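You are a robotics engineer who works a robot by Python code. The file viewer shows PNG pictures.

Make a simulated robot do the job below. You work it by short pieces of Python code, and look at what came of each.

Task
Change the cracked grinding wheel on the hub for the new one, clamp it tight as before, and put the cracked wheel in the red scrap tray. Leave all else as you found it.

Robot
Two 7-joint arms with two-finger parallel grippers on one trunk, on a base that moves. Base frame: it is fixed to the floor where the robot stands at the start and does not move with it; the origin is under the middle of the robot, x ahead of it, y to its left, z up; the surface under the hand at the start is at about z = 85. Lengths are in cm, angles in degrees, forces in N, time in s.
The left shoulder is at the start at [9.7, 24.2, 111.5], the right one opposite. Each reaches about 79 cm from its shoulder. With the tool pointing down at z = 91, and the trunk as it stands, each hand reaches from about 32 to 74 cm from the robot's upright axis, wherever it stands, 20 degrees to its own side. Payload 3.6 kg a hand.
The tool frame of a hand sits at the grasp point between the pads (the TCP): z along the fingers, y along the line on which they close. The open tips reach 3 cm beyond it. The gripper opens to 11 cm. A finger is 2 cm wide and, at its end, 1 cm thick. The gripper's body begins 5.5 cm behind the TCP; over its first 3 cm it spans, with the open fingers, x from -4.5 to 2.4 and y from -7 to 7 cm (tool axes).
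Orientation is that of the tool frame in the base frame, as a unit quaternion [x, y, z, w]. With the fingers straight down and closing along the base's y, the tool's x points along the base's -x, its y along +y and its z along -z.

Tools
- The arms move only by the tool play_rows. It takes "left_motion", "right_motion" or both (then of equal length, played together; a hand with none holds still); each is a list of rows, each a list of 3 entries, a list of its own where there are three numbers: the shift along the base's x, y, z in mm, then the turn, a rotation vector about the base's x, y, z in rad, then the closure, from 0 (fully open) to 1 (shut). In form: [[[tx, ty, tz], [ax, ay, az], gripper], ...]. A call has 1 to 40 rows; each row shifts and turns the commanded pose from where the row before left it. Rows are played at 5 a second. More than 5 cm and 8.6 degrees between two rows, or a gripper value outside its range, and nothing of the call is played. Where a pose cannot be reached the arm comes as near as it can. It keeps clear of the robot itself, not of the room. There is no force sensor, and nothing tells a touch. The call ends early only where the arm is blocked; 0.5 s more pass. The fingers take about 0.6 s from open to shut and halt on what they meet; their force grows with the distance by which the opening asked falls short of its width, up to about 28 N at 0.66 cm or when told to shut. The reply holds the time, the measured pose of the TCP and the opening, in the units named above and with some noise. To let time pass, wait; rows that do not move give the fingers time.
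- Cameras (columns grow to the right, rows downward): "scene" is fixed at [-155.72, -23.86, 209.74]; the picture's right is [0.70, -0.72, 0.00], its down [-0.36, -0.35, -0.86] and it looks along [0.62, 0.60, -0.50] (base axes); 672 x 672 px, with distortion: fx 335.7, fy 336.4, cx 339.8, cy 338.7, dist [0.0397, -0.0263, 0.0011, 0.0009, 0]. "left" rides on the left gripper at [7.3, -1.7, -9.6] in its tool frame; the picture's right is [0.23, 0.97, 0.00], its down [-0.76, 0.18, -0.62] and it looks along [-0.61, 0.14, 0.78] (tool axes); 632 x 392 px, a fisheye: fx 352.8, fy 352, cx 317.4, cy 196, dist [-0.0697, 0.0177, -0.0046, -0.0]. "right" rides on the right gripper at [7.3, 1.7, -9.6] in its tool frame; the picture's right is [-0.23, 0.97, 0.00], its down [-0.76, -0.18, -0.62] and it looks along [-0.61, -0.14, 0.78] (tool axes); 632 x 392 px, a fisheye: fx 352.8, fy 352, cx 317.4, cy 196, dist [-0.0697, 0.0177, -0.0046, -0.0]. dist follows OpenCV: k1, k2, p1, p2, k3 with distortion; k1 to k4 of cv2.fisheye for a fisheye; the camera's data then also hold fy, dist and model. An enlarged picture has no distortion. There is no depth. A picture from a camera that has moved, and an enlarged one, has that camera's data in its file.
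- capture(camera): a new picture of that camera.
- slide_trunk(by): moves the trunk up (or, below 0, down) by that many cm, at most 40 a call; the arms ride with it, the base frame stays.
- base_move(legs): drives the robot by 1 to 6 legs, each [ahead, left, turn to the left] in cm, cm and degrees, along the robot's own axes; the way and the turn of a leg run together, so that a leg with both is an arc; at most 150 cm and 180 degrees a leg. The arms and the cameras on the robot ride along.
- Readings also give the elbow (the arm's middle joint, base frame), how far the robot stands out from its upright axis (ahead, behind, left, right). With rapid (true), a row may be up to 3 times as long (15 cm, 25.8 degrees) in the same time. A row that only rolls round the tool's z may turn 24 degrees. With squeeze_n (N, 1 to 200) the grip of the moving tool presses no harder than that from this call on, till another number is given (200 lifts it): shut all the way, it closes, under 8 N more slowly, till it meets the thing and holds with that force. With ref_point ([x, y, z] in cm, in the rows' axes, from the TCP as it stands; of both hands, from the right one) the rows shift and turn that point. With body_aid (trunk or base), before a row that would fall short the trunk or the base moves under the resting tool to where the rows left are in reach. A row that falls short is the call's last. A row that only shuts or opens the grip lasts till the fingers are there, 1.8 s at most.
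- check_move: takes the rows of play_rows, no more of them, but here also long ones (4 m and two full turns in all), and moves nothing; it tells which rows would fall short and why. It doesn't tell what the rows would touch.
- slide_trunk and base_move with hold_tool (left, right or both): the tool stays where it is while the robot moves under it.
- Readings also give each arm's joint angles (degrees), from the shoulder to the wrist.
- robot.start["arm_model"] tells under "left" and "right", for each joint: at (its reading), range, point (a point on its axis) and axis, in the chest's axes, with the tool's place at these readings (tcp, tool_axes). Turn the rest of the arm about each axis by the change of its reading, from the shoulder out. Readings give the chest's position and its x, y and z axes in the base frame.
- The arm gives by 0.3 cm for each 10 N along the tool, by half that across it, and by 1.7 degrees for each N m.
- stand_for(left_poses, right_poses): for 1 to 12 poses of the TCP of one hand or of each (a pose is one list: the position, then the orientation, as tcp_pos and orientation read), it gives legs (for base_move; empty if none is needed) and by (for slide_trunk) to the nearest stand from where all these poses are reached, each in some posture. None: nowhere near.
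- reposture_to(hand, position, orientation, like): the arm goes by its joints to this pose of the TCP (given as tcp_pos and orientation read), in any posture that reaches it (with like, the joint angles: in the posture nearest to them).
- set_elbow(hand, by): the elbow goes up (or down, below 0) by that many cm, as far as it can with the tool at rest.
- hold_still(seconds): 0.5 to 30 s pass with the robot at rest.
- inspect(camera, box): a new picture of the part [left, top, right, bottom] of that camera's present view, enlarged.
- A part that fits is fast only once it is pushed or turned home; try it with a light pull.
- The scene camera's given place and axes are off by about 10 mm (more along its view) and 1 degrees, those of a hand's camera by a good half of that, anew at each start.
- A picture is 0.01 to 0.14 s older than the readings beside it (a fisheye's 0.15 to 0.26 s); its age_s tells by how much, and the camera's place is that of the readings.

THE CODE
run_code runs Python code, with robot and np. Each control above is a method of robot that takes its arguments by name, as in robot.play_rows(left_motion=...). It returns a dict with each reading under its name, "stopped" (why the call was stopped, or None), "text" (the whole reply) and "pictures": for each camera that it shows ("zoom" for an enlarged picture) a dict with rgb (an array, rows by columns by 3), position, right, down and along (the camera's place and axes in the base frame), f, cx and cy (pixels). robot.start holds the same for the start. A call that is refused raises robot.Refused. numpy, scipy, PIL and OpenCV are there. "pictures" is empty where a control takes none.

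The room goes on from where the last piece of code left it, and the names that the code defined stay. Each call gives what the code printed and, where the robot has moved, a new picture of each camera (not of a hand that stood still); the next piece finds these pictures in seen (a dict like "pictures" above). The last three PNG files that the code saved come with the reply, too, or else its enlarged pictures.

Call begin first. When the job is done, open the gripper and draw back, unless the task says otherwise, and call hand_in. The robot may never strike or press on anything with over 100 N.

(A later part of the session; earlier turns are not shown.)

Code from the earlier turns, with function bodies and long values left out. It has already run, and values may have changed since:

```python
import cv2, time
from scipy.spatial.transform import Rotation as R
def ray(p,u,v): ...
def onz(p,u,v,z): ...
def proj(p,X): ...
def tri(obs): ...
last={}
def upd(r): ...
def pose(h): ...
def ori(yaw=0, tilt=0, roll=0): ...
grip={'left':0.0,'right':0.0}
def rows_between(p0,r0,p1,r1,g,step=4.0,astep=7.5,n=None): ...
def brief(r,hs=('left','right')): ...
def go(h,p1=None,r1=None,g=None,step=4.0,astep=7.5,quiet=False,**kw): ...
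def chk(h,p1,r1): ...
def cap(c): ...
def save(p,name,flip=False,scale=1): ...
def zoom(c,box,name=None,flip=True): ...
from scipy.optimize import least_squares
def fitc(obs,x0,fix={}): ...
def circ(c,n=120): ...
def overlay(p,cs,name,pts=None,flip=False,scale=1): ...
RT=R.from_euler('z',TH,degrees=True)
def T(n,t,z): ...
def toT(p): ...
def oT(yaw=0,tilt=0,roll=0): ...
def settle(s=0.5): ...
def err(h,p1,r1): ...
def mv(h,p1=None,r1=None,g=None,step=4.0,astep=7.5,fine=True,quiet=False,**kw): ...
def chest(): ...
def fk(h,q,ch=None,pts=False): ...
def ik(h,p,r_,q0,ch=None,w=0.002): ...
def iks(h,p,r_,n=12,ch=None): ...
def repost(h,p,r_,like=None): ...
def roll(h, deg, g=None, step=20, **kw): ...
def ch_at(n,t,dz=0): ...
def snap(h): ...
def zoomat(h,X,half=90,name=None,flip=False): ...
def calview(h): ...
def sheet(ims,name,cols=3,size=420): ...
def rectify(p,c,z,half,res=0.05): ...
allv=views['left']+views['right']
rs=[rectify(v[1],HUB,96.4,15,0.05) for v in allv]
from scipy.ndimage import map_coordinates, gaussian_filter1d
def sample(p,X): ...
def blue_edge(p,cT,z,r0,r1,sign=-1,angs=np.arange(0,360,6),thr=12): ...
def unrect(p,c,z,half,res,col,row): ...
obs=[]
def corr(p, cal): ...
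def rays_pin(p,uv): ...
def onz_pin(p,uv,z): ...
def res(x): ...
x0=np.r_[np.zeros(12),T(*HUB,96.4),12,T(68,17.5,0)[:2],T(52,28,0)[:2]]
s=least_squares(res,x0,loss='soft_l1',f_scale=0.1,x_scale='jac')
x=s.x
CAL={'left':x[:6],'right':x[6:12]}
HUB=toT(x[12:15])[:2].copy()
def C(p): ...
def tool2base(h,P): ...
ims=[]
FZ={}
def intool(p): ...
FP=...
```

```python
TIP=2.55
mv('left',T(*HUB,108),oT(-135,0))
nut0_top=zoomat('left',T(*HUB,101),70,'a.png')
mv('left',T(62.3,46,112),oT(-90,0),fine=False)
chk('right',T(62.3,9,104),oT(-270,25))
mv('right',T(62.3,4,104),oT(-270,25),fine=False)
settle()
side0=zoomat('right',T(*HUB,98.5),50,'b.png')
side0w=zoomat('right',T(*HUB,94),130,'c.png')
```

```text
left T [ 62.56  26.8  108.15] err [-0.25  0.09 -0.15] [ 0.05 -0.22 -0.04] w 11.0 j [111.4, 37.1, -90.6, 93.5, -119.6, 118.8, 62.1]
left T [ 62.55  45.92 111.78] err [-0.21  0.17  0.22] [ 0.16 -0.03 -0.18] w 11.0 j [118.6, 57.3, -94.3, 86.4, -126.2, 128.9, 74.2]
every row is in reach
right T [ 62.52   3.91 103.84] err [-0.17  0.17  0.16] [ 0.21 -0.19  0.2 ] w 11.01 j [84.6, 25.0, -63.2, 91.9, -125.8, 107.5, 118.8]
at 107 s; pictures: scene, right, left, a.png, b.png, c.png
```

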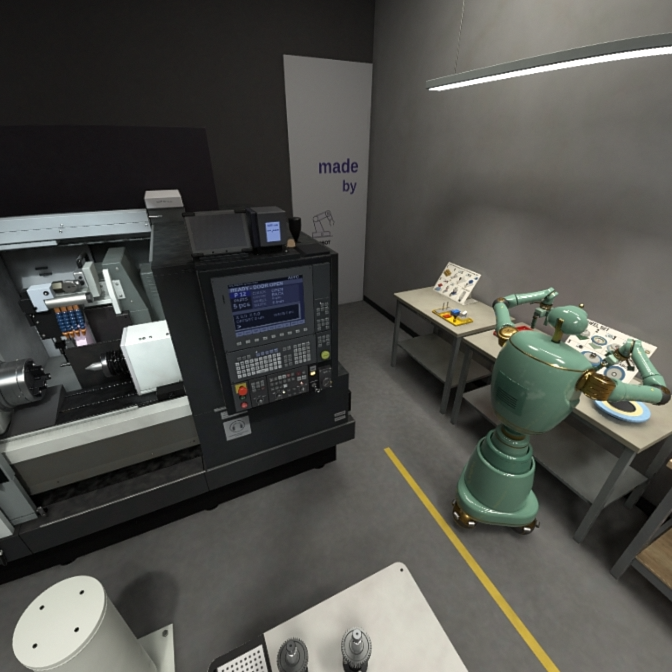

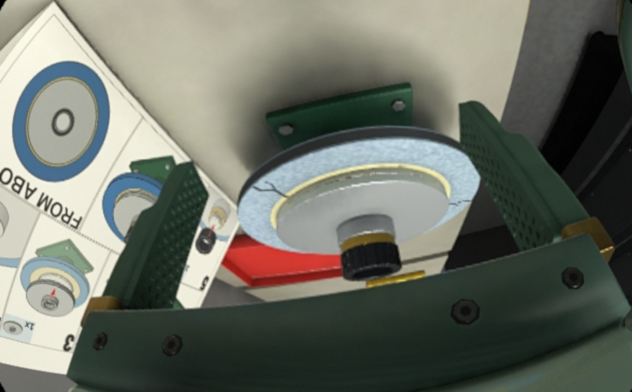

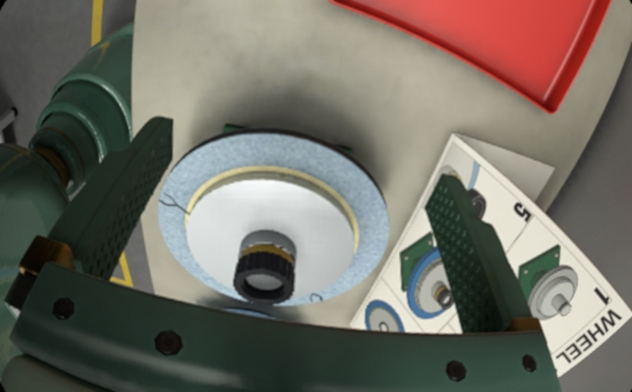

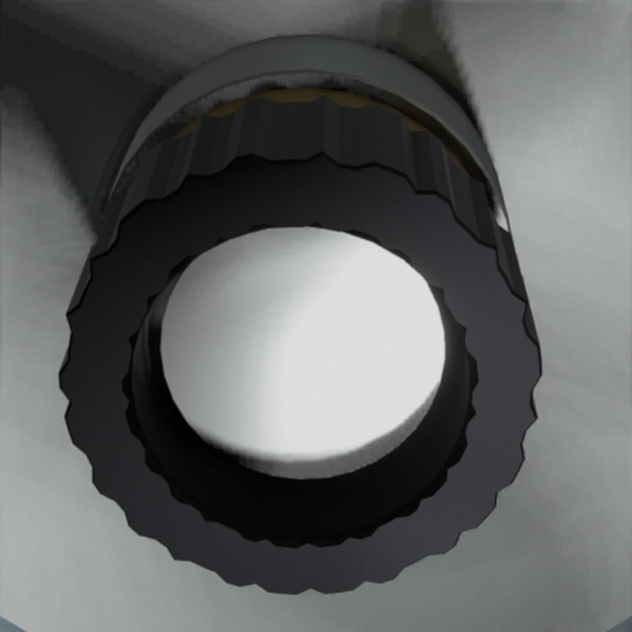

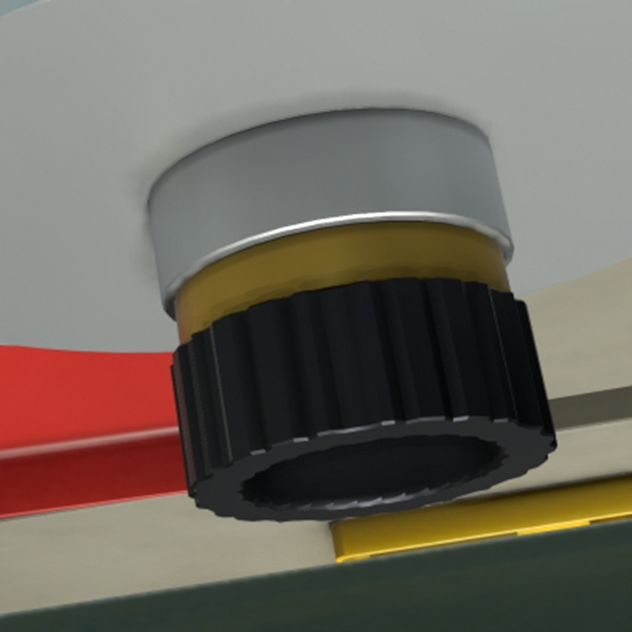

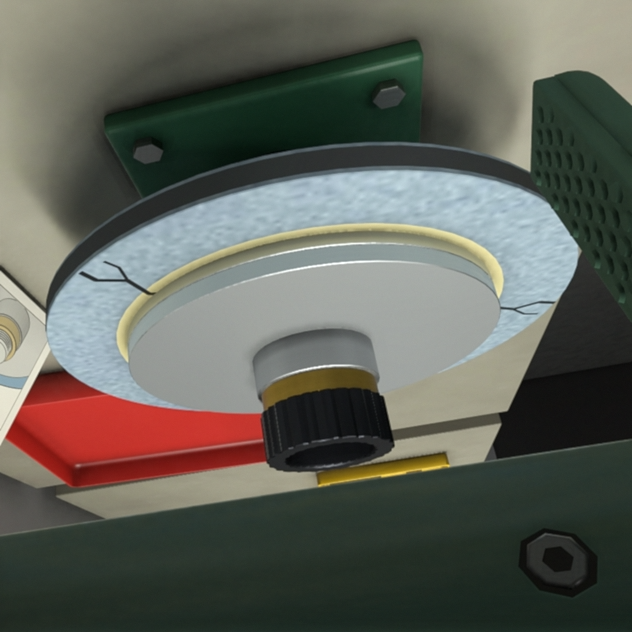

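```python
hb=T(*HUB,0)
def fz(p,pts,z0,r0,c=None,fr=None):
    c=hb if c is None else c
    fx={'x':c[0],'y':c[1]}
    if fr is not None: fx['r']=fr
    return fitc([(C(p),pts)],[c[0],c[1],z0,r0],fx)
print('nut top',fz(side0,[(193,497),(240,457),(320,432),(400,420),(480,417),(530,425),(556,442),(530,466),(450,495),(350,517),(250,519)],101,2.8))
print('nut top(top view)',fitc([(C(nut0_top),[(60,378),(92,260),(190,176),(248,156),(322,155),(390,167),(448,198),(497,248),(527,304),(542,372),(525,460),(460,545),(380,583),(290,593),(180,558),(94,480)]),(C(side0),[(193,497),(240,457),(320,432),(400,420),(480,417),(530,425),(556,442),(530,466),(450,495),(350,517),(250,519)])],[hb[0],hb[1],101,2.8]))
print('nut bottom',fz(side0,[(173,355),(230,314),(310,290),(400,278),(480,282),(525,303)],99,2.8))
print('ring bottom',fz(side0,[(175,295),(230,256),(310,231),(400,222),(470,233),(503,258)],98,2.6))
print('boss bottom',fz(side0,[(148,200),(200,148),(290,117),(380,107),(450,114),(490,138)],96.5,2.8))
print('flange top',fz(side0w,[(128,360),(160,320),(250,279),(350,262),(440,268),(490,290),(499,312),(470,350),(410,380),(150,392),(200,408)],96.5,9))
print('flange mid',fz(side0w,[(135,325),(180,288),(260,257),(350,243),(440,250),(485,272)],96,9))
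print('wheel top',fz(side0w,[(47,325),(80,272),(180,213),(290,178),(400,168),(500,183),(560,215),(579,255),(550,305),(80,375),(170,408)],95,12.5))
print('wheel bot',fz(side0w,[(60,278),(120,220),(200,180),(300,151),(400,142),(490,160),(530,180)],94,12.5,fr=12.55))
for k,z0,pts in [('nut in',101,[(128,380),(150,305),(200,248),(315,225),(410,255),(465,305),(478,385),(445,475),(380,530),(300,545),(200,512),(145,450)])]:
    print(k,fitc([(C(nut0_top),pts)],[hb[0],hb[1],101,2],{'z':101.2}))
print('spindle top',fz(nut0_top,[(161,340),(180,410),(230,453),(290,463),(370,440),(430,390),(445,345)],100,1.7))
```

```text
nut top (array([ 67.75,   2.93, 101.21,   2.85]), np.float64(0.073))
nut top(top view) (array([ 67.83,   2.83, 101.23,   2.89]), np.float64(0.063))
nut bottom (array([67.75,  2.93, 99.07,  2.89]), np.float64(0.005))
ring bottom (array([67.75,  2.93, 98.09,  2.69]), np.float64(0.045))
boss bottom (array([67.75,  2.93, 96.25,  2.92]), np.float64(0.014))
flange top (array([67.75,  2.93, 96.11,  8.73]), np.float64(0.119))
flange mid (array([67.75,  2.93, 95.36,  8.83]), np.float64(0.029))
wheel top (array([67.75,  2.93, 94.76, 12.54]), np.float64(0.122))
wheel bot (array([67.75,  2.93, 93.73, 12.55]), np.float64(0.162))
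nut in (array([ 67.87,   2.79, 101.2 ,   2.14]), np.float64(0.032))
spindle top (array([67.75,  2.93, 99.46,  1.91]), np.float64(0.089))
at 107 s; pictures: none, as the robot has not moved
```

```python
mv('left',T(*HUB,108),oT(-135,0),fine=False)
def step(h,d=(0,0,0),a=(0,0,0),n=1,g=None,wait=0.5,**kw):
    # d in cm, bench axes; a in degrees, bench axes
    if g is not None: grip[h]=g
    rows=[[(RT.apply(d)*10/n).tolist(),(RT.apply(np.radians(a))/n).tolist(),grip[h]] for _ in range(n)]
    r=upd(robot.play_rows(**{h+'_motion':rows},**kw))
    if r['stopped']: print('STOPPED',r['stopped'])
    if wait: settle(wait)
    return r
def where(h):
    p,q=pose(h); m=(RT.inv()*q).as_matrix()
    yaw=np.degrees(np.arctan2(-m[1,0],-m[0,0]))
    return np.r_[toT(p),yaw,np.degrees(m[0,2]),np.degrees(m[1,2]),last[h+'_grip_width']]
for d in [(0,0,0),(0,0,0),(0,0,0),(.1,0,0),(.1,0,0),(.1,0,0),(-.1,0,0),(-.1,0,0),(-.1,0,0),(0,.1,0),(0,.1,0),(0,-.1,0),(0,-.1,0),(0,0,-.1),(0,0,-.1),(0,0,.1),(0,0,.1)]:
    step('left',d); print(d,where('left'))
```

```text
left T [ 62.03  26.79 107.88] err [ 0.25 -0.09  0.12] [-0.27  0.18  0.41] w 11.0 j [111.2, 37.3, -90.3, 94.8, -120.2, 119.0, 62.8]
(0, 0, 0) [  62.03   26.81  107.88 -135.19    0.16    0.38   11.  ]
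(0, 0, 0) [  62.03   26.81  107.88 -135.19    0.16    0.38   11.  ]
(0, 0, 0) [  62.03   26.81  107.88 -135.19    0.16    0.38   11.  ]
(0.1, 0, 0) [  62.16   26.78  107.78 -135.3     0.17    0.38   11.  ]
(0.1, 0, 0) [  62.23   26.73  107.74 -135.3     0.17    0.38   11.  ]
(0.1, 0, 0) [  62.33   26.78  107.75 -135.19    0.16    0.38   11.  ]
(-0.1, 0, 0) [  62.26   26.63  107.78 -135.19    0.16    0.38   11.  ]
(-0.1, 0, 0) [  62.03   26.84  107.7  -135.19    0.16    0.38   11.  ]
(-0.1, 0, 0) [  62.02   26.75  107.81 -135.19    0.16    0.38   11.  ]
(0, 0.1, 0) [  61.9    26.98  107.86 -135.19    0.16    0.38   11.  ]
(0, 0.1, 0) [  61.88   27.11  107.85 -135.19    0.16    0.38   11.  ]
(0, -0.1, 0) [  61.96   26.91  107.83 -135.3     0.17    0.38   11.  ]
(0, -0.1, 0) [  61.81   26.92  107.97 -135.19    0.16    0.38   11.  ]
(0, 0, -0.1) [  61.88   26.8   107.73 -135.19    0.16    0.38   11.  ]
(0, 0, -0.1) [  61.98   26.92  107.54 -135.19    0.16    0.38   11.  ]
(0, 0, 0.1) [  61.95   26.71  107.62 -135.3     0.17    0.38   11.  ]
(0, 0, 0.1) [  61.82   26.89  107.62 -135.19    0.16    0.38   11.  ]
at 126 s; pictures: scene, left
```

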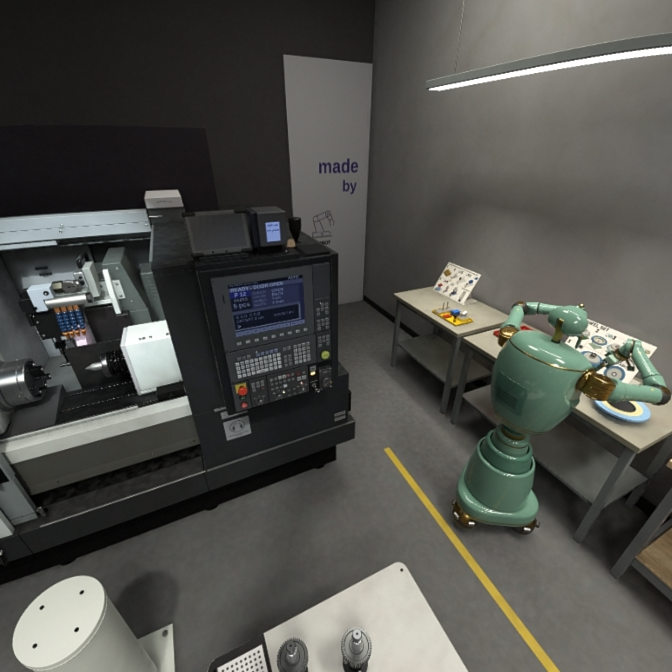

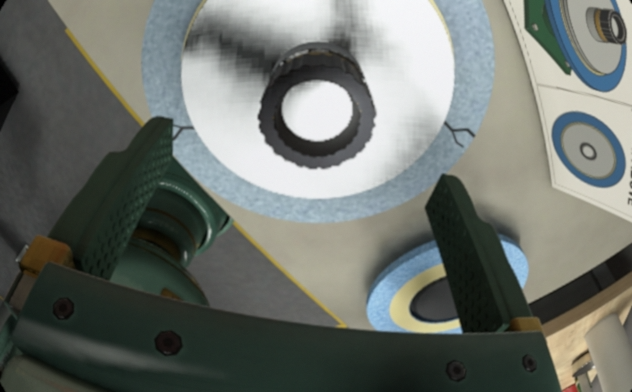

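```python
def nutpos(h):
    z=zoomat(h,T(*HUB,101.2),75); return z
def nut_edge(z,c,zt=101.23,r0=2.4,r1=3.4):
    q=C(z); out=[]; rr=np.arange(r0,r1,0.01)
    cam=toT(q['position'])[:2]-c; a0=np.arctan2(cam[1],cam[0])
    for a in a0+np.radians(np.arange(75,286,3)):
        X=RT.apply(np.stack([c[0]+rr*np.cos(a),c[1]+rr*np.sin(a),np.full(len(rr),zt)],1))
        col,ok,uv=sample(q,X)
        if not ok.all(): continue
        d=np.gradient(gaussian_filter1d(col.mean(1),2)); i=np.argmax(d); out.append(toT(X[i])[:2])
    out=np.array(out)
    f=least_squares(lambda k:np.hypot(out[:,0]-k[0],out[:,1]-k[1])-k[2],[*c,2.9],loss='soft_l1',f_scale=0.05)
    return f.x
for i in range(7):
    z=nutpos('left'); k=nut_edge(z,HUB); w=where('left')
    print(w[:3],'nut',k,'nut-tcp',k[:2]-w[:2], 'fk',toT(fk('left',last['left_joint angles'])[0]))
    step('left',(0.3,0.3,0),wait=0); step('left',(-0.3,-0.3,0))
save(z,'a.png')
```

```text
[ 61.82  26.89 107.62] nut [62.21 26.66  2.89] nut-tcp [ 0.39 -0.22] fk [ 61.89  26.88 107.76]
[ 62.02  26.8  107.96] nut [62.29 26.87  2.88] nut-tcp [0.28 0.07] fk [ 61.91  26.84 107.84]
[ 62.01  26.93 107.77] nut [62.35 26.8   2.87] nut-tcp [ 0.34 -0.14] fk [ 61.92  26.83 107.77]
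[ 62.05  26.92 107.8 ] nut [62.26 26.82  2.89] nut-tcp [ 0.2 -0.1] fk [ 61.97  26.79 107.85]
[ 62.    26.6  107.82] nut [62.26 26.81  2.89] nut-tcp [0.25 0.2 ] fk [ 61.93  26.76 107.84]
[ 61.87  26.79 107.86] nut [62.23 26.87  2.87] nut-tcp [0.36 0.08] fk [ 61.92  26.69 107.84]
[ 61.87  26.82 107.78] nut [62.23 26.86  2.87] nut-tcp [0.36 0.04] fk [ 61.93  26.79 107.8 ]
at 138 s; pictures: scene, a.png
```

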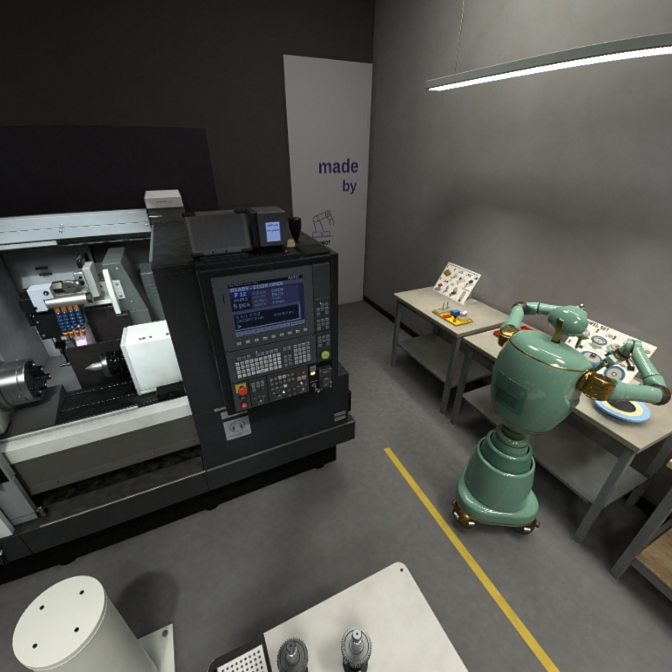

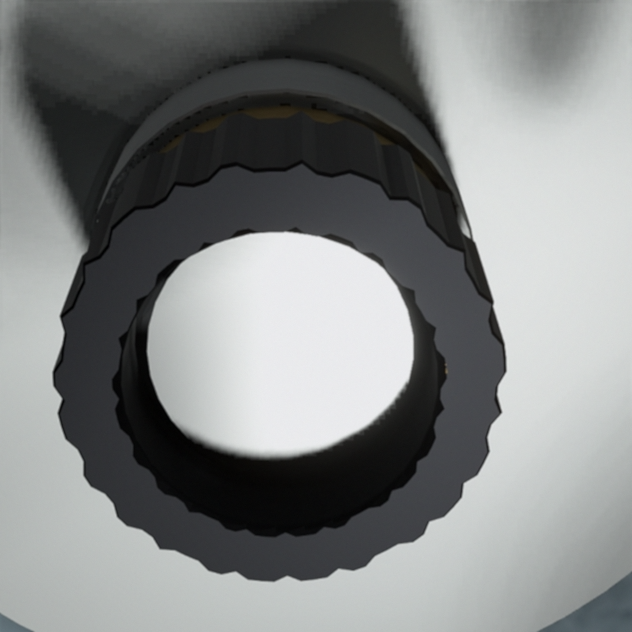

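```python
cmd={'left':[T(61.94,26.81,107.81),pose('left')[1]],'right':[(pose('right')[0]+fk('right',last['right_joint angles'])[0])/2,pose('right')[1]]}
def resync(*hs):
    for h in hs: cmd[h]=[pose(h)[0],pose(h)[1]]
def play(rows,wait=0.5,**kw):
    # rows: dict hand -> rows
    n=len(next(iter(rows.values()))); i=0
    while i<n:
        part={h+'_motion':v[i:i+40] for h,v in rows.items()}
        r=upd(robot.play_rows(**part,**kw))
        for h,v in rows.items():
            for row in v[i:i+40]:
                cmd[h][0]=cmd[h][0]+np.array(row[0])/10; cmd[h][1]=R.from_rotvec(row[1])*cmd[h][1]; grip[h]=row[2]
        i+=40
        extra=[l for l in r['text'].split('\n') if ':' not in l or any(w in l for w in('short','block','stopp','not ','reach'))]
        if r['stopped'] or extra:
            print('NOTE',r['stopped'],extra)
            settle(); resync(*rows.keys()); return r
    if wait: settle(wait)
    return r
def show(h):
    e,a=err(h,*cmd[h]); print(h,where(h),'cmd-meas',toT(e),toT(a),'j',last[h+'_joint angles'])
def mc(h,p=None,r_=None,g=None,step=4.0,astep=7.5,quiet=False,wait=0.5,**kw):
    p0,r0=cmd[h]
    rows=rows_between(p0,r0,p0 if p is None else p,r0 if r_ is None else r_,grip[h] if g is None else g,step,astep)
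    r=play({h:rows},wait,**kw)
    if not quiet: show(h)
    return r
def rollc(h,deg,dz=0,g=None,st=20,quiet=False,wait=0.5,**kw):
    n=int(np.ceil(abs(deg)/st))
    rows=[[[0,0,dz*10/n],[0,0,float(np.radians(deg/n))],grip[h] if g is None else g] for _ in range(n)]
    r=play({h:rows},wait,**kw)
    if not quiet: show(h)
    return r
def gripto(h,g,n=2,**kw):
    r=play({h:[[[0,0,0],[0,0,0],g]]*n},**kw); show(h); return r
def W(w): return float(np.clip(1-w/11,0,1))
mc('left',T(*HUB,107),oT(-135,0),g=W(8))
rollc('left',-195)
mc('left',T(*HUB,104.5),oT(-330,0))
z=zoomat('left',T(*HUB,101.2),100,'a.png'); print(nut_edge(z,HUB))
```

```text
left [  62.27   26.91  107.05 -135.3    -0.19   -0.12    8.02] cmd-meas [ 0.02 -0.11 -0.05] [ 0.12 -0.19  0.3 ] j [110.0, 37.4, -90.3, 94.4, -120.1, 117.9, 63.0]
left [ 62.17  26.93 107.02  30.09   0.05   0.15   8.02] cmd-meas [ 0.12 -0.14 -0.02] [-0.15  0.05 -0.09] j [122.2, 36.1, -107.3, 94.9, -104.2, 103.4, -126.6]
left [ 62.27  26.82 104.54  30.09   0.05   0.15   8.02] cmd-meas [ 0.02 -0.03 -0.04] [-0.15  0.05 -0.09] j [119.2, 36.4, -107.7, 96.0, -105.4, 100.4, -124.2]
[62.26 26.71  2.85]
at 143 s; pictures: scene, left, a.png
```

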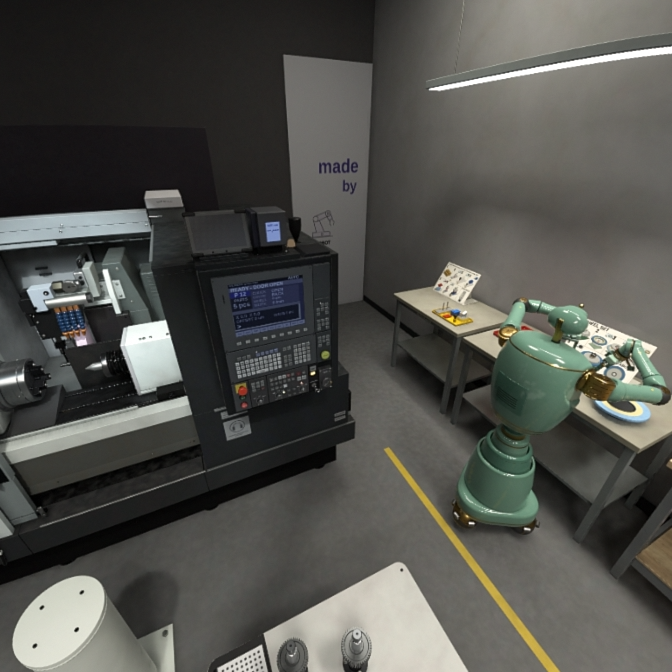

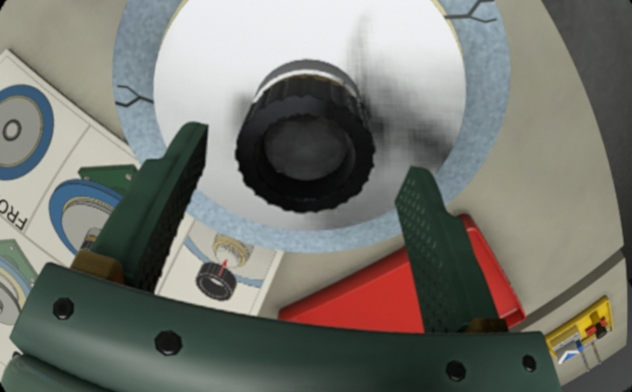

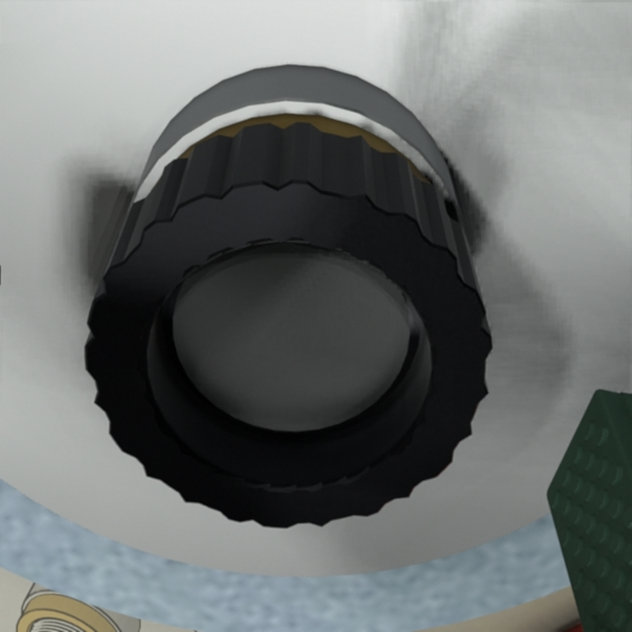

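```python
mc('left',T(*HUB,101.9),oT(-330,0),step=1.5)
pre=zoomat('left',T(*HUB,101.2),130,'a.png')
zs=zoomat('right',T(*HUB,99.5),70,'b.png',True)
```

```text
left [ 62.24  27.02 101.88  30.09   0.05   0.15   8.02] cmd-meas [ 0.05 -0.23  0.02] [-0.15  0.05 -0.09] j [116.4, 36.8, -108.2, 96.9, -106.8, 97.5, -122.2]
at 144 s; pictures: scene, left, a.png, b.png
```

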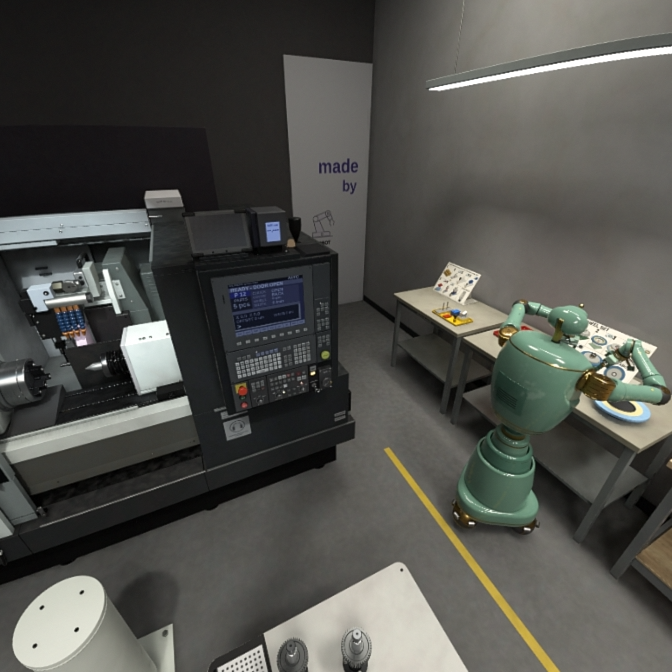

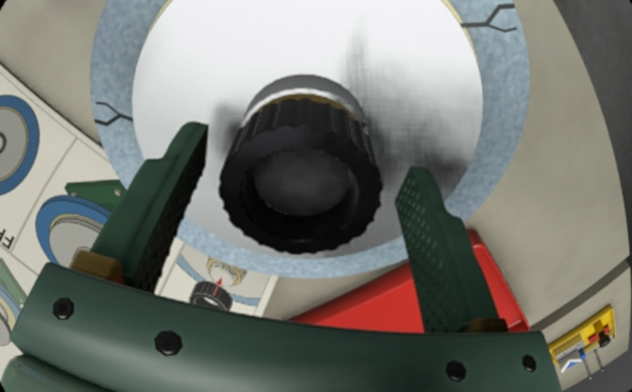

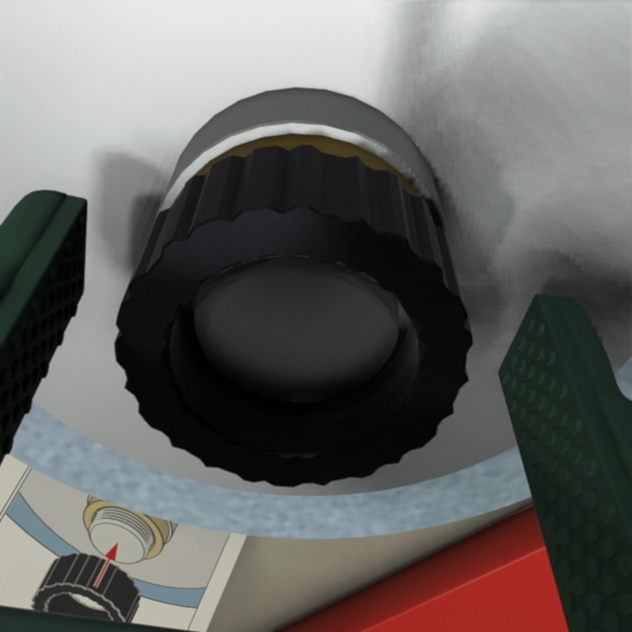

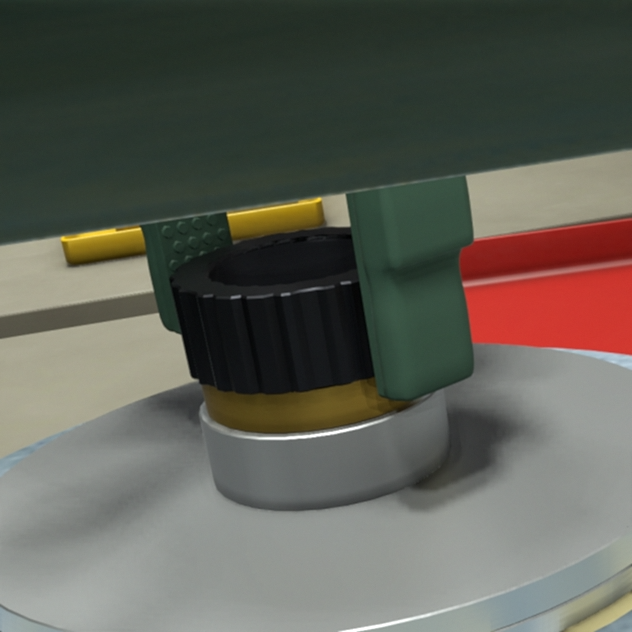

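```python
def profile(z,c,zt,angs):
    q=C(z); rr=np.arange(2.5,3.2,0.005); out=[]
    for a in np.radians(angs):
        X=RT.apply(np.stack([c[0]+rr*np.cos(a),c[1]+rr*np.sin(a),np.full(len(rr),zt)],1))
        col,ok,uv=sample(q,X)
        d=np.gradient(gaussian_filter1d(np.log(col.mean(1)+10),3)); out.append(rr[np.argmax(d)])
    return np.array(out)
def ribs(z,c=None,zt=101.23,N=None,span=60):
    c=HUB if c is None else c
    cam=toT(C(z)['position'])[:2]-c; a0=np.degrees(np.arctan2(cam[1],cam[0]))+180
    angs=a0+np.arange(-span,span,0.5); r=profile(z,c,zt,angs); r=r-np.polyval(np.polyfit(angs-a0,r,4),angs-a0)
    r=np.clip(r,-.1,.1)*np.hanning(len(r))
    if N is None:
        return [(n,round(abs((r*np.exp(1j*n*np.radians(angs))).sum()),2)) for n in range(20,32)]
    f=(r*np.exp(1j*N*np.radians(angs))).sum(); return np.degrees(np.angle(f))/N%(360/N),abs(f)
print(ribs(nut0_top,span=100)); print(ribs(pre))
for zz in (nut0_top,pre,z): print(ribs(zz,N=24))
tips=tool2base('left',[[xx,yy,TIP] for xx in(-1,1) for yy in (-5,-4,4,5)])
overlay(C(zs),[],'c.png',tips,True)
gripto('left',1.0,n=3)
g0=zoomat('left',T(*HUB,101.2),130,'a.png'); print(ribs(g0,N=24))
rollc('left',20,st=4)
g1=zoomat('left',T(*HUB,101.2),130,'b.png'); print(ribs(g1,N=24))
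```

```text
[(20, np.float64(0.68)), (21, np.float64(0.38)), (22, np.float64(1.38)), (23, np.float64(3.27)), (24, np.float64(4.3)), (25, np.float64(3.72)), (26, np.float64(2.1)), (27, np.float64(0.63)), (28, np.float64(0.08)), (29, np.float64(0.18)), (30, np.float64(0.43)), (31, np.float64(0.53))]
[(20, np.float64(0.41)), (21, np.float64(1.0)), (22, np.float64(1.66)), (23, np.float64(2.22)), (24, np.float64(2.55)), (25, np.float64(2.54)), (26, np.float64(2.2)), (27, np.float64(1.63)), (28, np.float64(1.0)), (29, np.float64(0.48)), (30, np.float64(0.22)), (31, np.float64(0.21))]
(np.float64(10.51449888194832), np.float64(2.4914459084349416))
(np.float64(7.408288702677667), np.float64(2.549103767155016))
(np.float64(7.669211951255222), np.float64(2.4629117882839924))
left [ 62.34  26.78 101.81  30.09   0.05   0.15   5.76] cmd-meas [-0.05  0.01  0.09] [-0.15  0.05 -0.09] j [116.3, 36.6, -108.1, 96.6, -106.7, 97.4, -122.5]
(np.float64(7.768196161138085), np.float64(2.581922922895913))
left [ 62.33  26.78 101.82  50.23   0.19   0.13   5.76] cmd-meas [-0.04  0.02  0.08] [-0.13  0.19 -0.23] j [115.3, 36.8, -106.7, 96.5, -108.0, 98.7, -102.7]
(np.float64(13.153441891324421), np.float64(2.5506127244708847))
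at 148 s; pictures: scene, left, c.png, a.png, b.png
```

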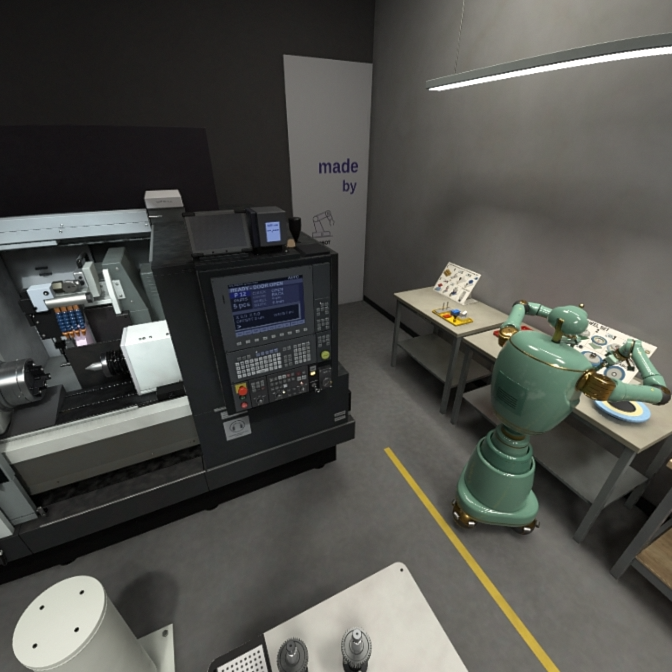

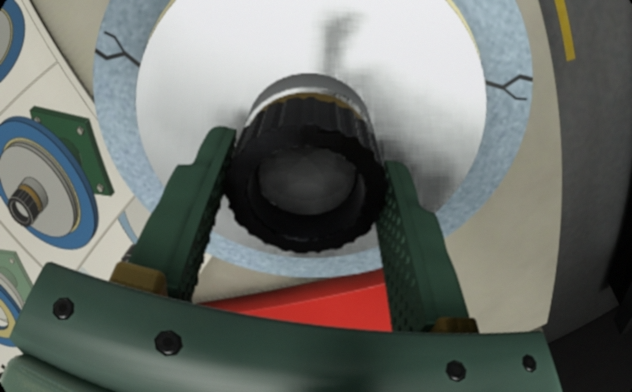

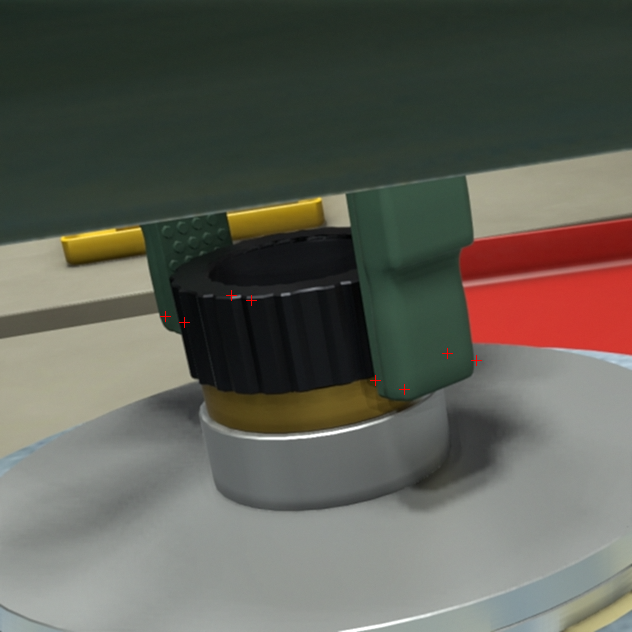

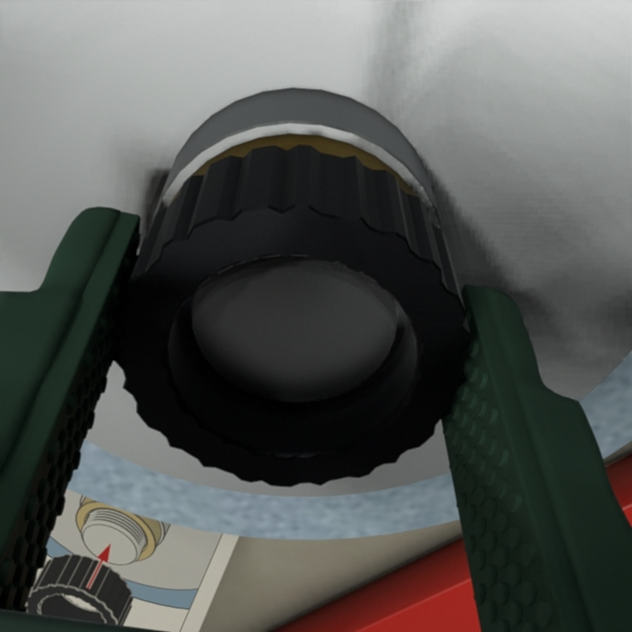

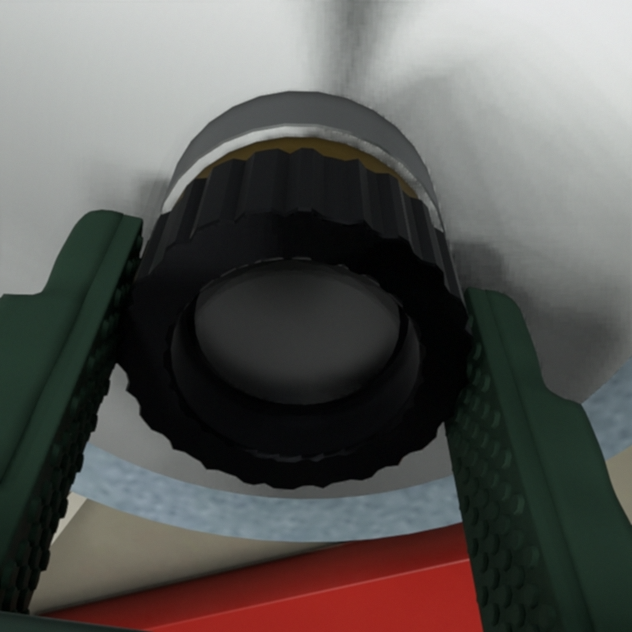

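```python
turned=20
rollc('left',250,dz=0.15,st=12); turned+=250
g2=zoomat('left',T(*HUB,101.2),130,'a.png'); print(ribs(g2,N=24))
zs=zoomat('right',T(*HUB,98.5),50,'b.png',True)
save(rectify(C(snap('left')),HUB,94.85,15),'c.png')
```

```text
left [ 62.31  26.74 102.02 -59.87   0.07  -0.15   5.76] cmd-meas [-0.01  0.06  0.03] [ 0.15  0.07 -0.13] j [96.0, 37.8, -79.7, 96.6, -133.5, 122.1, 137.0]
(np.float64(7.881031578967806), np.float64(1.6765377208555683))
at 154 s; pictures: scene, left, a.png, b.png, c.png
```

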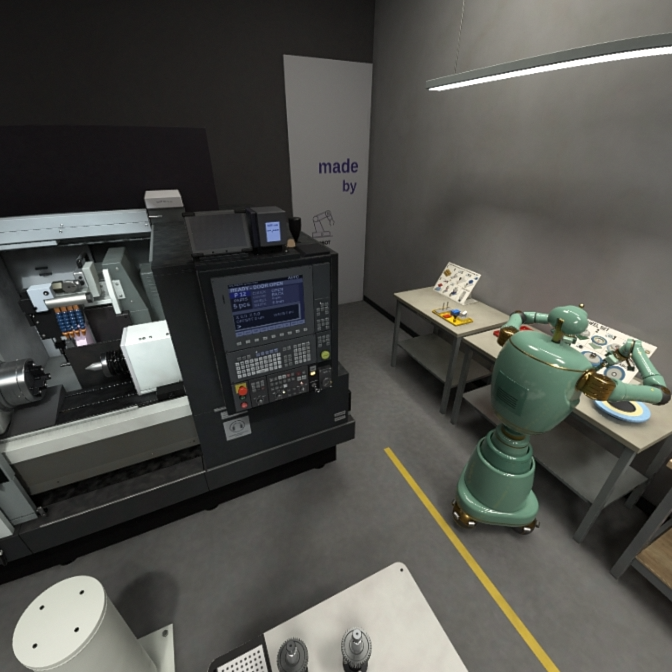

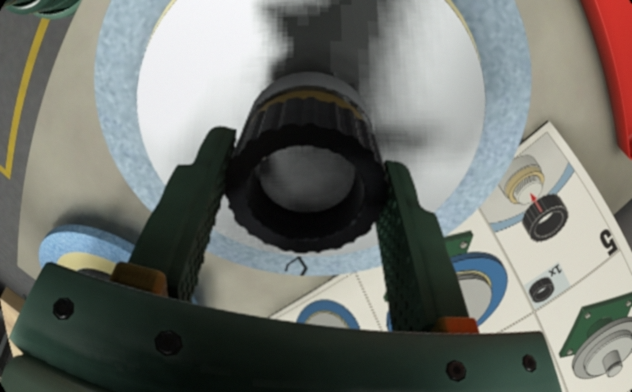

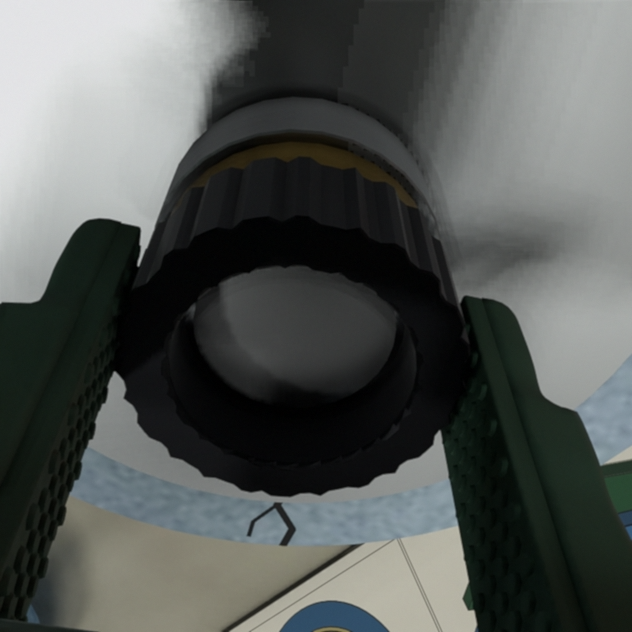

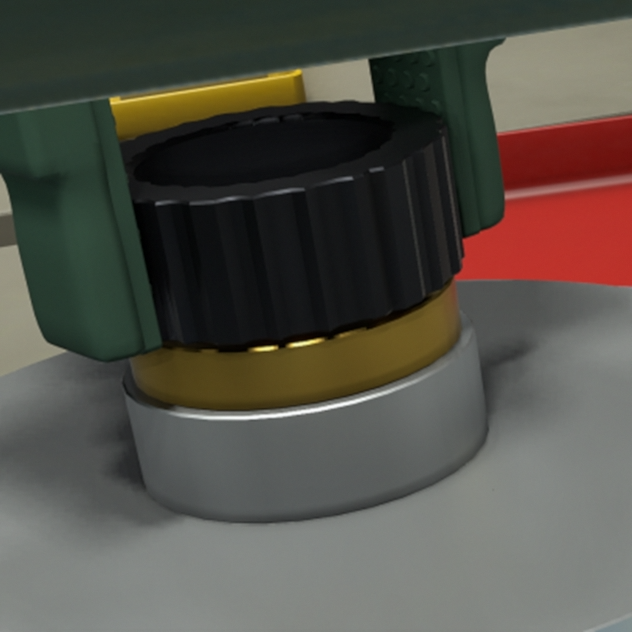

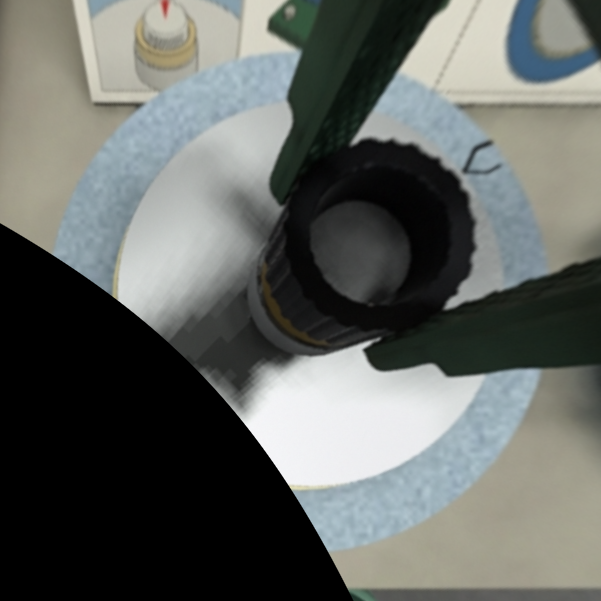

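```python
def sideview(name=None):
    z=dict(zoom('right',SB,name,True)); z['tcp'],z['rot']=pose('right'); z['hand']='right'; return z
u,v=proj(cap('right'),T(*HUB,99.5))[0]; SB=[u-50,v-50,u+50,v+50]
ims=[sideview()]
gripto('left',W(7.5))
rollc('left',-270)
gripto('left',1.0,n=3)
rollc('left',270,dz=0.2,st=12); turned+=270
ims.append(sideview())
mc('left',cmd['left'][0]+[0,0,0.3])
ims.append(sideview())
mc('left',cmd['left'][0]-[0,0,0.3])
sheet([np.rot90(i['rgb'],2) for i in ims],'a.png',3,500)
```

```text
left [ 62.29  26.73 102.04 -60.03   0.03  -0.25   7.47] cmd-meas [0.   0.07 0.01] [0.25 0.03 0.03] j [96.1, 37.8, -79.7, 96.6, -133.4, 122.1, 136.8]
left [ 62.2   26.73 102.07  29.75   0.     0.     7.47] cmd-meas [ 0.09  0.07 -0.02] [0.   0.   0.25] j [116.9, 36.3, -108.6, 96.6, -106.1, 97.2, -122.5]
left [ 62.18  26.72 102.09  29.75   0.     0.     5.77] cmd-meas [ 0.11  0.07 -0.04] [0.   0.   0.25] j [117.0, 36.4, -108.6, 96.6, -106.1, 97.2, -122.6]
left [ 62.28  26.98 102.3  -59.96   0.11  -0.04   5.77] cmd-meas [ 0.01 -0.19 -0.05] [ 0.04  0.11 -0.04] j [97.1, 38.0, -80.8, 96.8, -132.3, 121.3, 137.4]
left [ 62.28  26.98 102.3  -60.12   0.11  -0.04   5.77] cmd-meas [ 0.01 -0.19  0.25] [0.04 0.11 0.12] j [97.2, 37.9, -80.9, 96.7, -132.3, 121.4, 137.3]
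left [ 62.28  26.98 102.3  -60.12   0.11  -0.04   5.77] cmd-meas [ 0.01 -0.19 -0.05] [0.04 0.11 0.12] j [97.2, 37.9, -80.9, 96.6, -132.3, 121.4, 137.2]
at 168 s; pictures: scene, a.png
```

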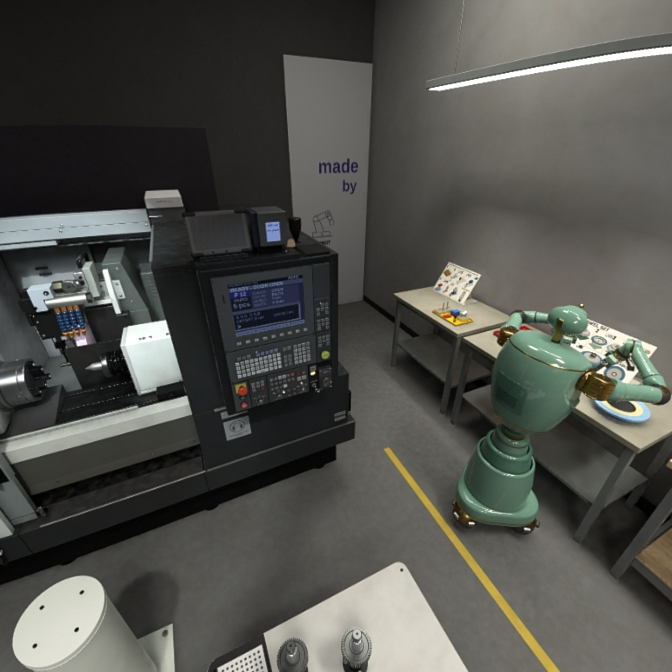

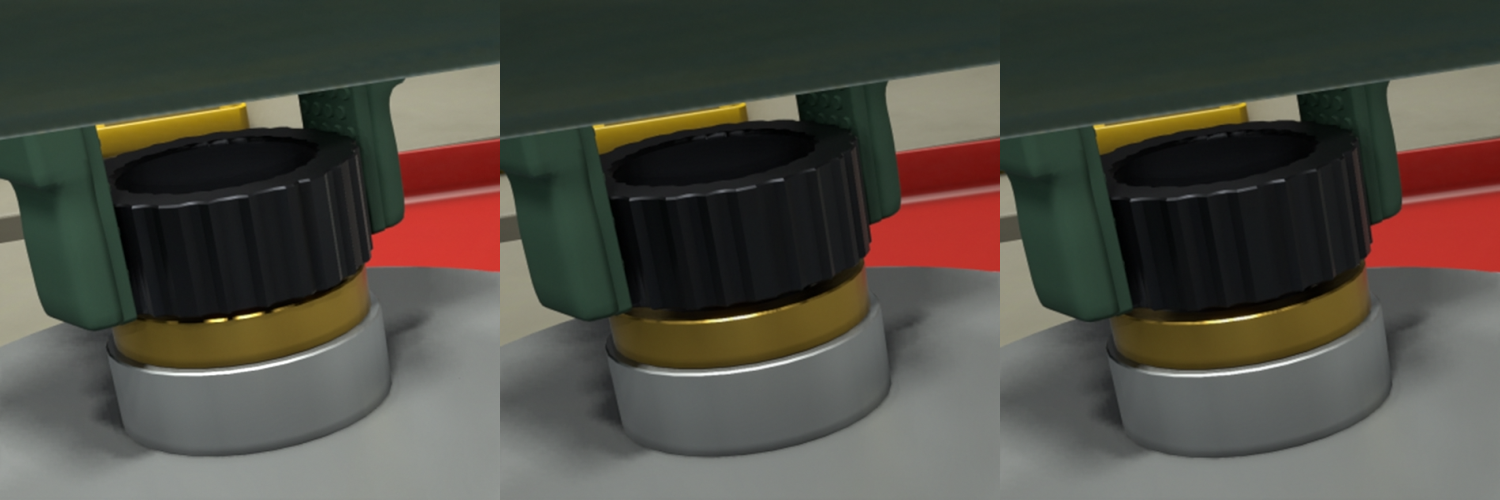

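```python
def pulltest(h='left',d=0.45):
    z0=where(h)[2]; f0=fk(h,last[h+'_joint angles'])[0][2]
    mc(h,cmd[h][0]+[0,0,d],quiet=True); z1=where(h)[2]; f1=fk(h,last[h+'_joint angles'])[0][2]
    free=((z1-z0)+(f1-f0))/2>d*0.55
    print('pull',round(z1-z0,2),round(f1-f0,2),'FREE' if free else 'held','turned',turned)
    if not free: mc(h,cmd[h][0]-[0,0,d],quiet=True)
    return free
gripto('left',W(7.5))
rollc('left',-270)
gripto('left',1.0,n=3)
for i in range(3):
    rollc('left',90,dz=0.06,st=12,quiet=True); turned+=90
    if pulltest(): break
show('left'); sideview('a.png');
```

```text
left [ 62.36  26.8  102.41 -60.12   0.11  -0.04   7.46] cmd-meas [-0.07 -0.   -0.16] [0.04 0.11 0.12] j [97.3, 37.8, -80.9, 96.5, -132.2, 121.5, 137.1]
left [ 62.37  26.9  102.44  30.09   0.1    0.05   7.46] cmd-meas [-0.08 -0.11 -0.19] [-0.05  0.1  -0.09] j [117.5, 36.4, -108.9, 96.5, -105.7, 97.2, -122.6]
left [ 62.26  26.89 102.42  29.98   0.1    0.05   5.77] cmd-meas [ 0.03 -0.09 -0.17] [-0.05  0.1   0.02] j [117.5, 36.4, -108.9, 96.6, -105.6, 97.2, -122.6]
pull 0.0 0.08 held turned 630
pull 0.0 -0.14 held turned 720
pull 0.0 0.03 held turned 810
left [ 62.29  26.9  102.55 -60.12   0.07  -0.15   5.77] cmd-meas [ 0.01 -0.11 -0.12] [0.15 0.07 0.12] j [98.0, 37.9, -81.5, 96.5, -131.3, 121.1, 137.3]
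at 188 s; pictures: scene, left, a.png
```

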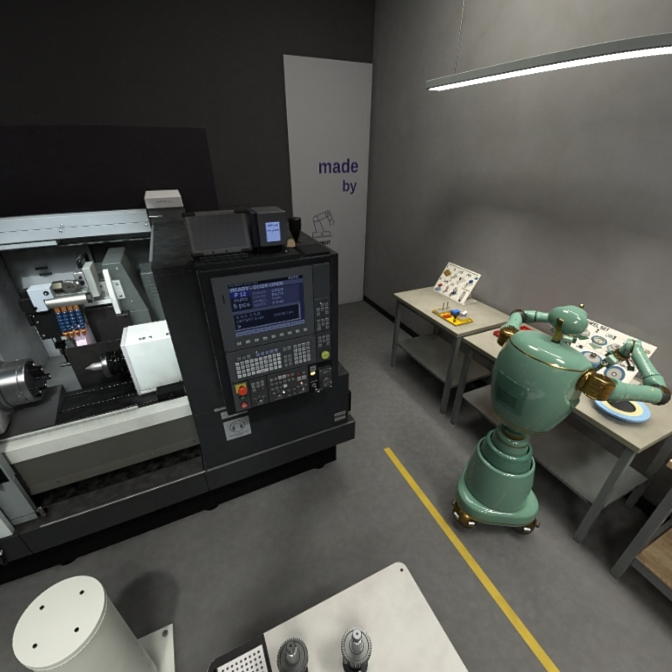

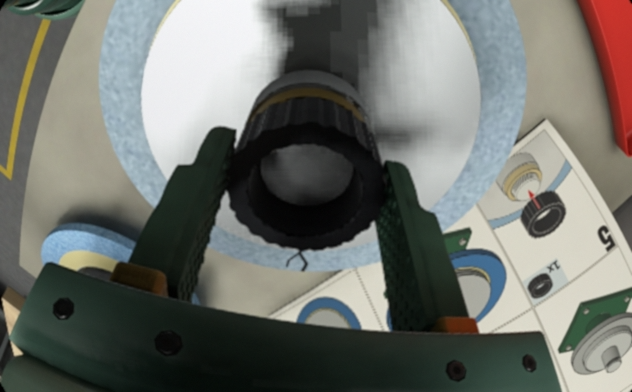

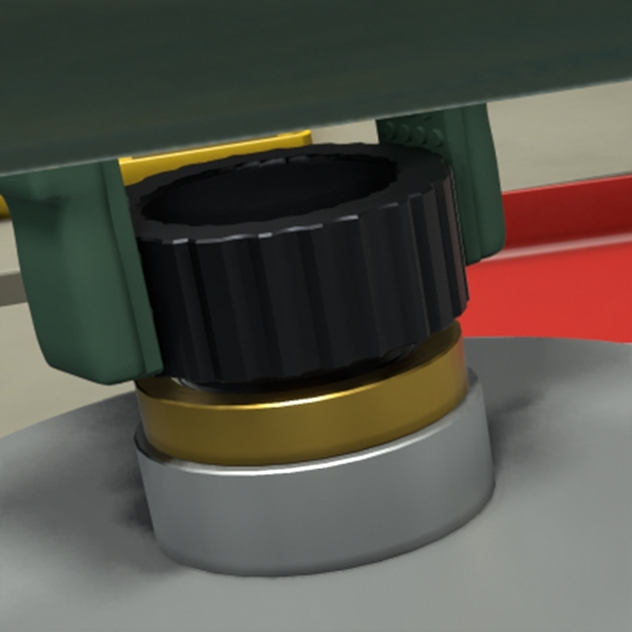

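```python
gripto('left',W(7.5))
rollc('left',-270,dz=-0.05)
gripto('left',1.0,n=3)
for i in range(3):
    rollc('left',90,dz=0.06,st=12,quiet=True); turned+=90
    if pulltest(): break
show('left'); sideview('a.png');
```

```text
left [ 62.28  26.8  102.56 -60.12   0.07  -0.15   7.44] cmd-meas [ 0.01 -0.01 -0.13] [0.15 0.07 0.12] j [98.0, 37.9, -81.5, 96.5, -131.3, 121.1, 137.3]
left [ 62.25  26.78 102.6   29.75   0.11   0.31   7.44] cmd-meas [ 0.04  0.02 -0.22] [-0.31  0.11  0.25] j [117.9, 36.1, -109.1, 96.4, -105.3, 97.4, -122.9]
left [ 62.32  26.85 102.55  29.86   0.01   0.26   5.73] cmd-meas [-0.03 -0.05 -0.17] [-0.26  0.01  0.14] j [117.9, 36.0, -109.1, 96.1, -105.3, 97.5, -123.1]
pull 0.0 -0.01 held turned 900
pull 0.0 -0.14 held turned 990
pull 0.0 0.05 held turned 1080
left [ 62.26  26.81 102.7  -60.19   0.25   0.03   5.73] cmd-meas [ 0.04 -0.02 -0.14] [-0.03  0.25  0.19] j [98.6, 37.9, -82.0, 96.7, -130.9, 120.7, 137.8]
at 207 s; pictures: scene, a.png
```

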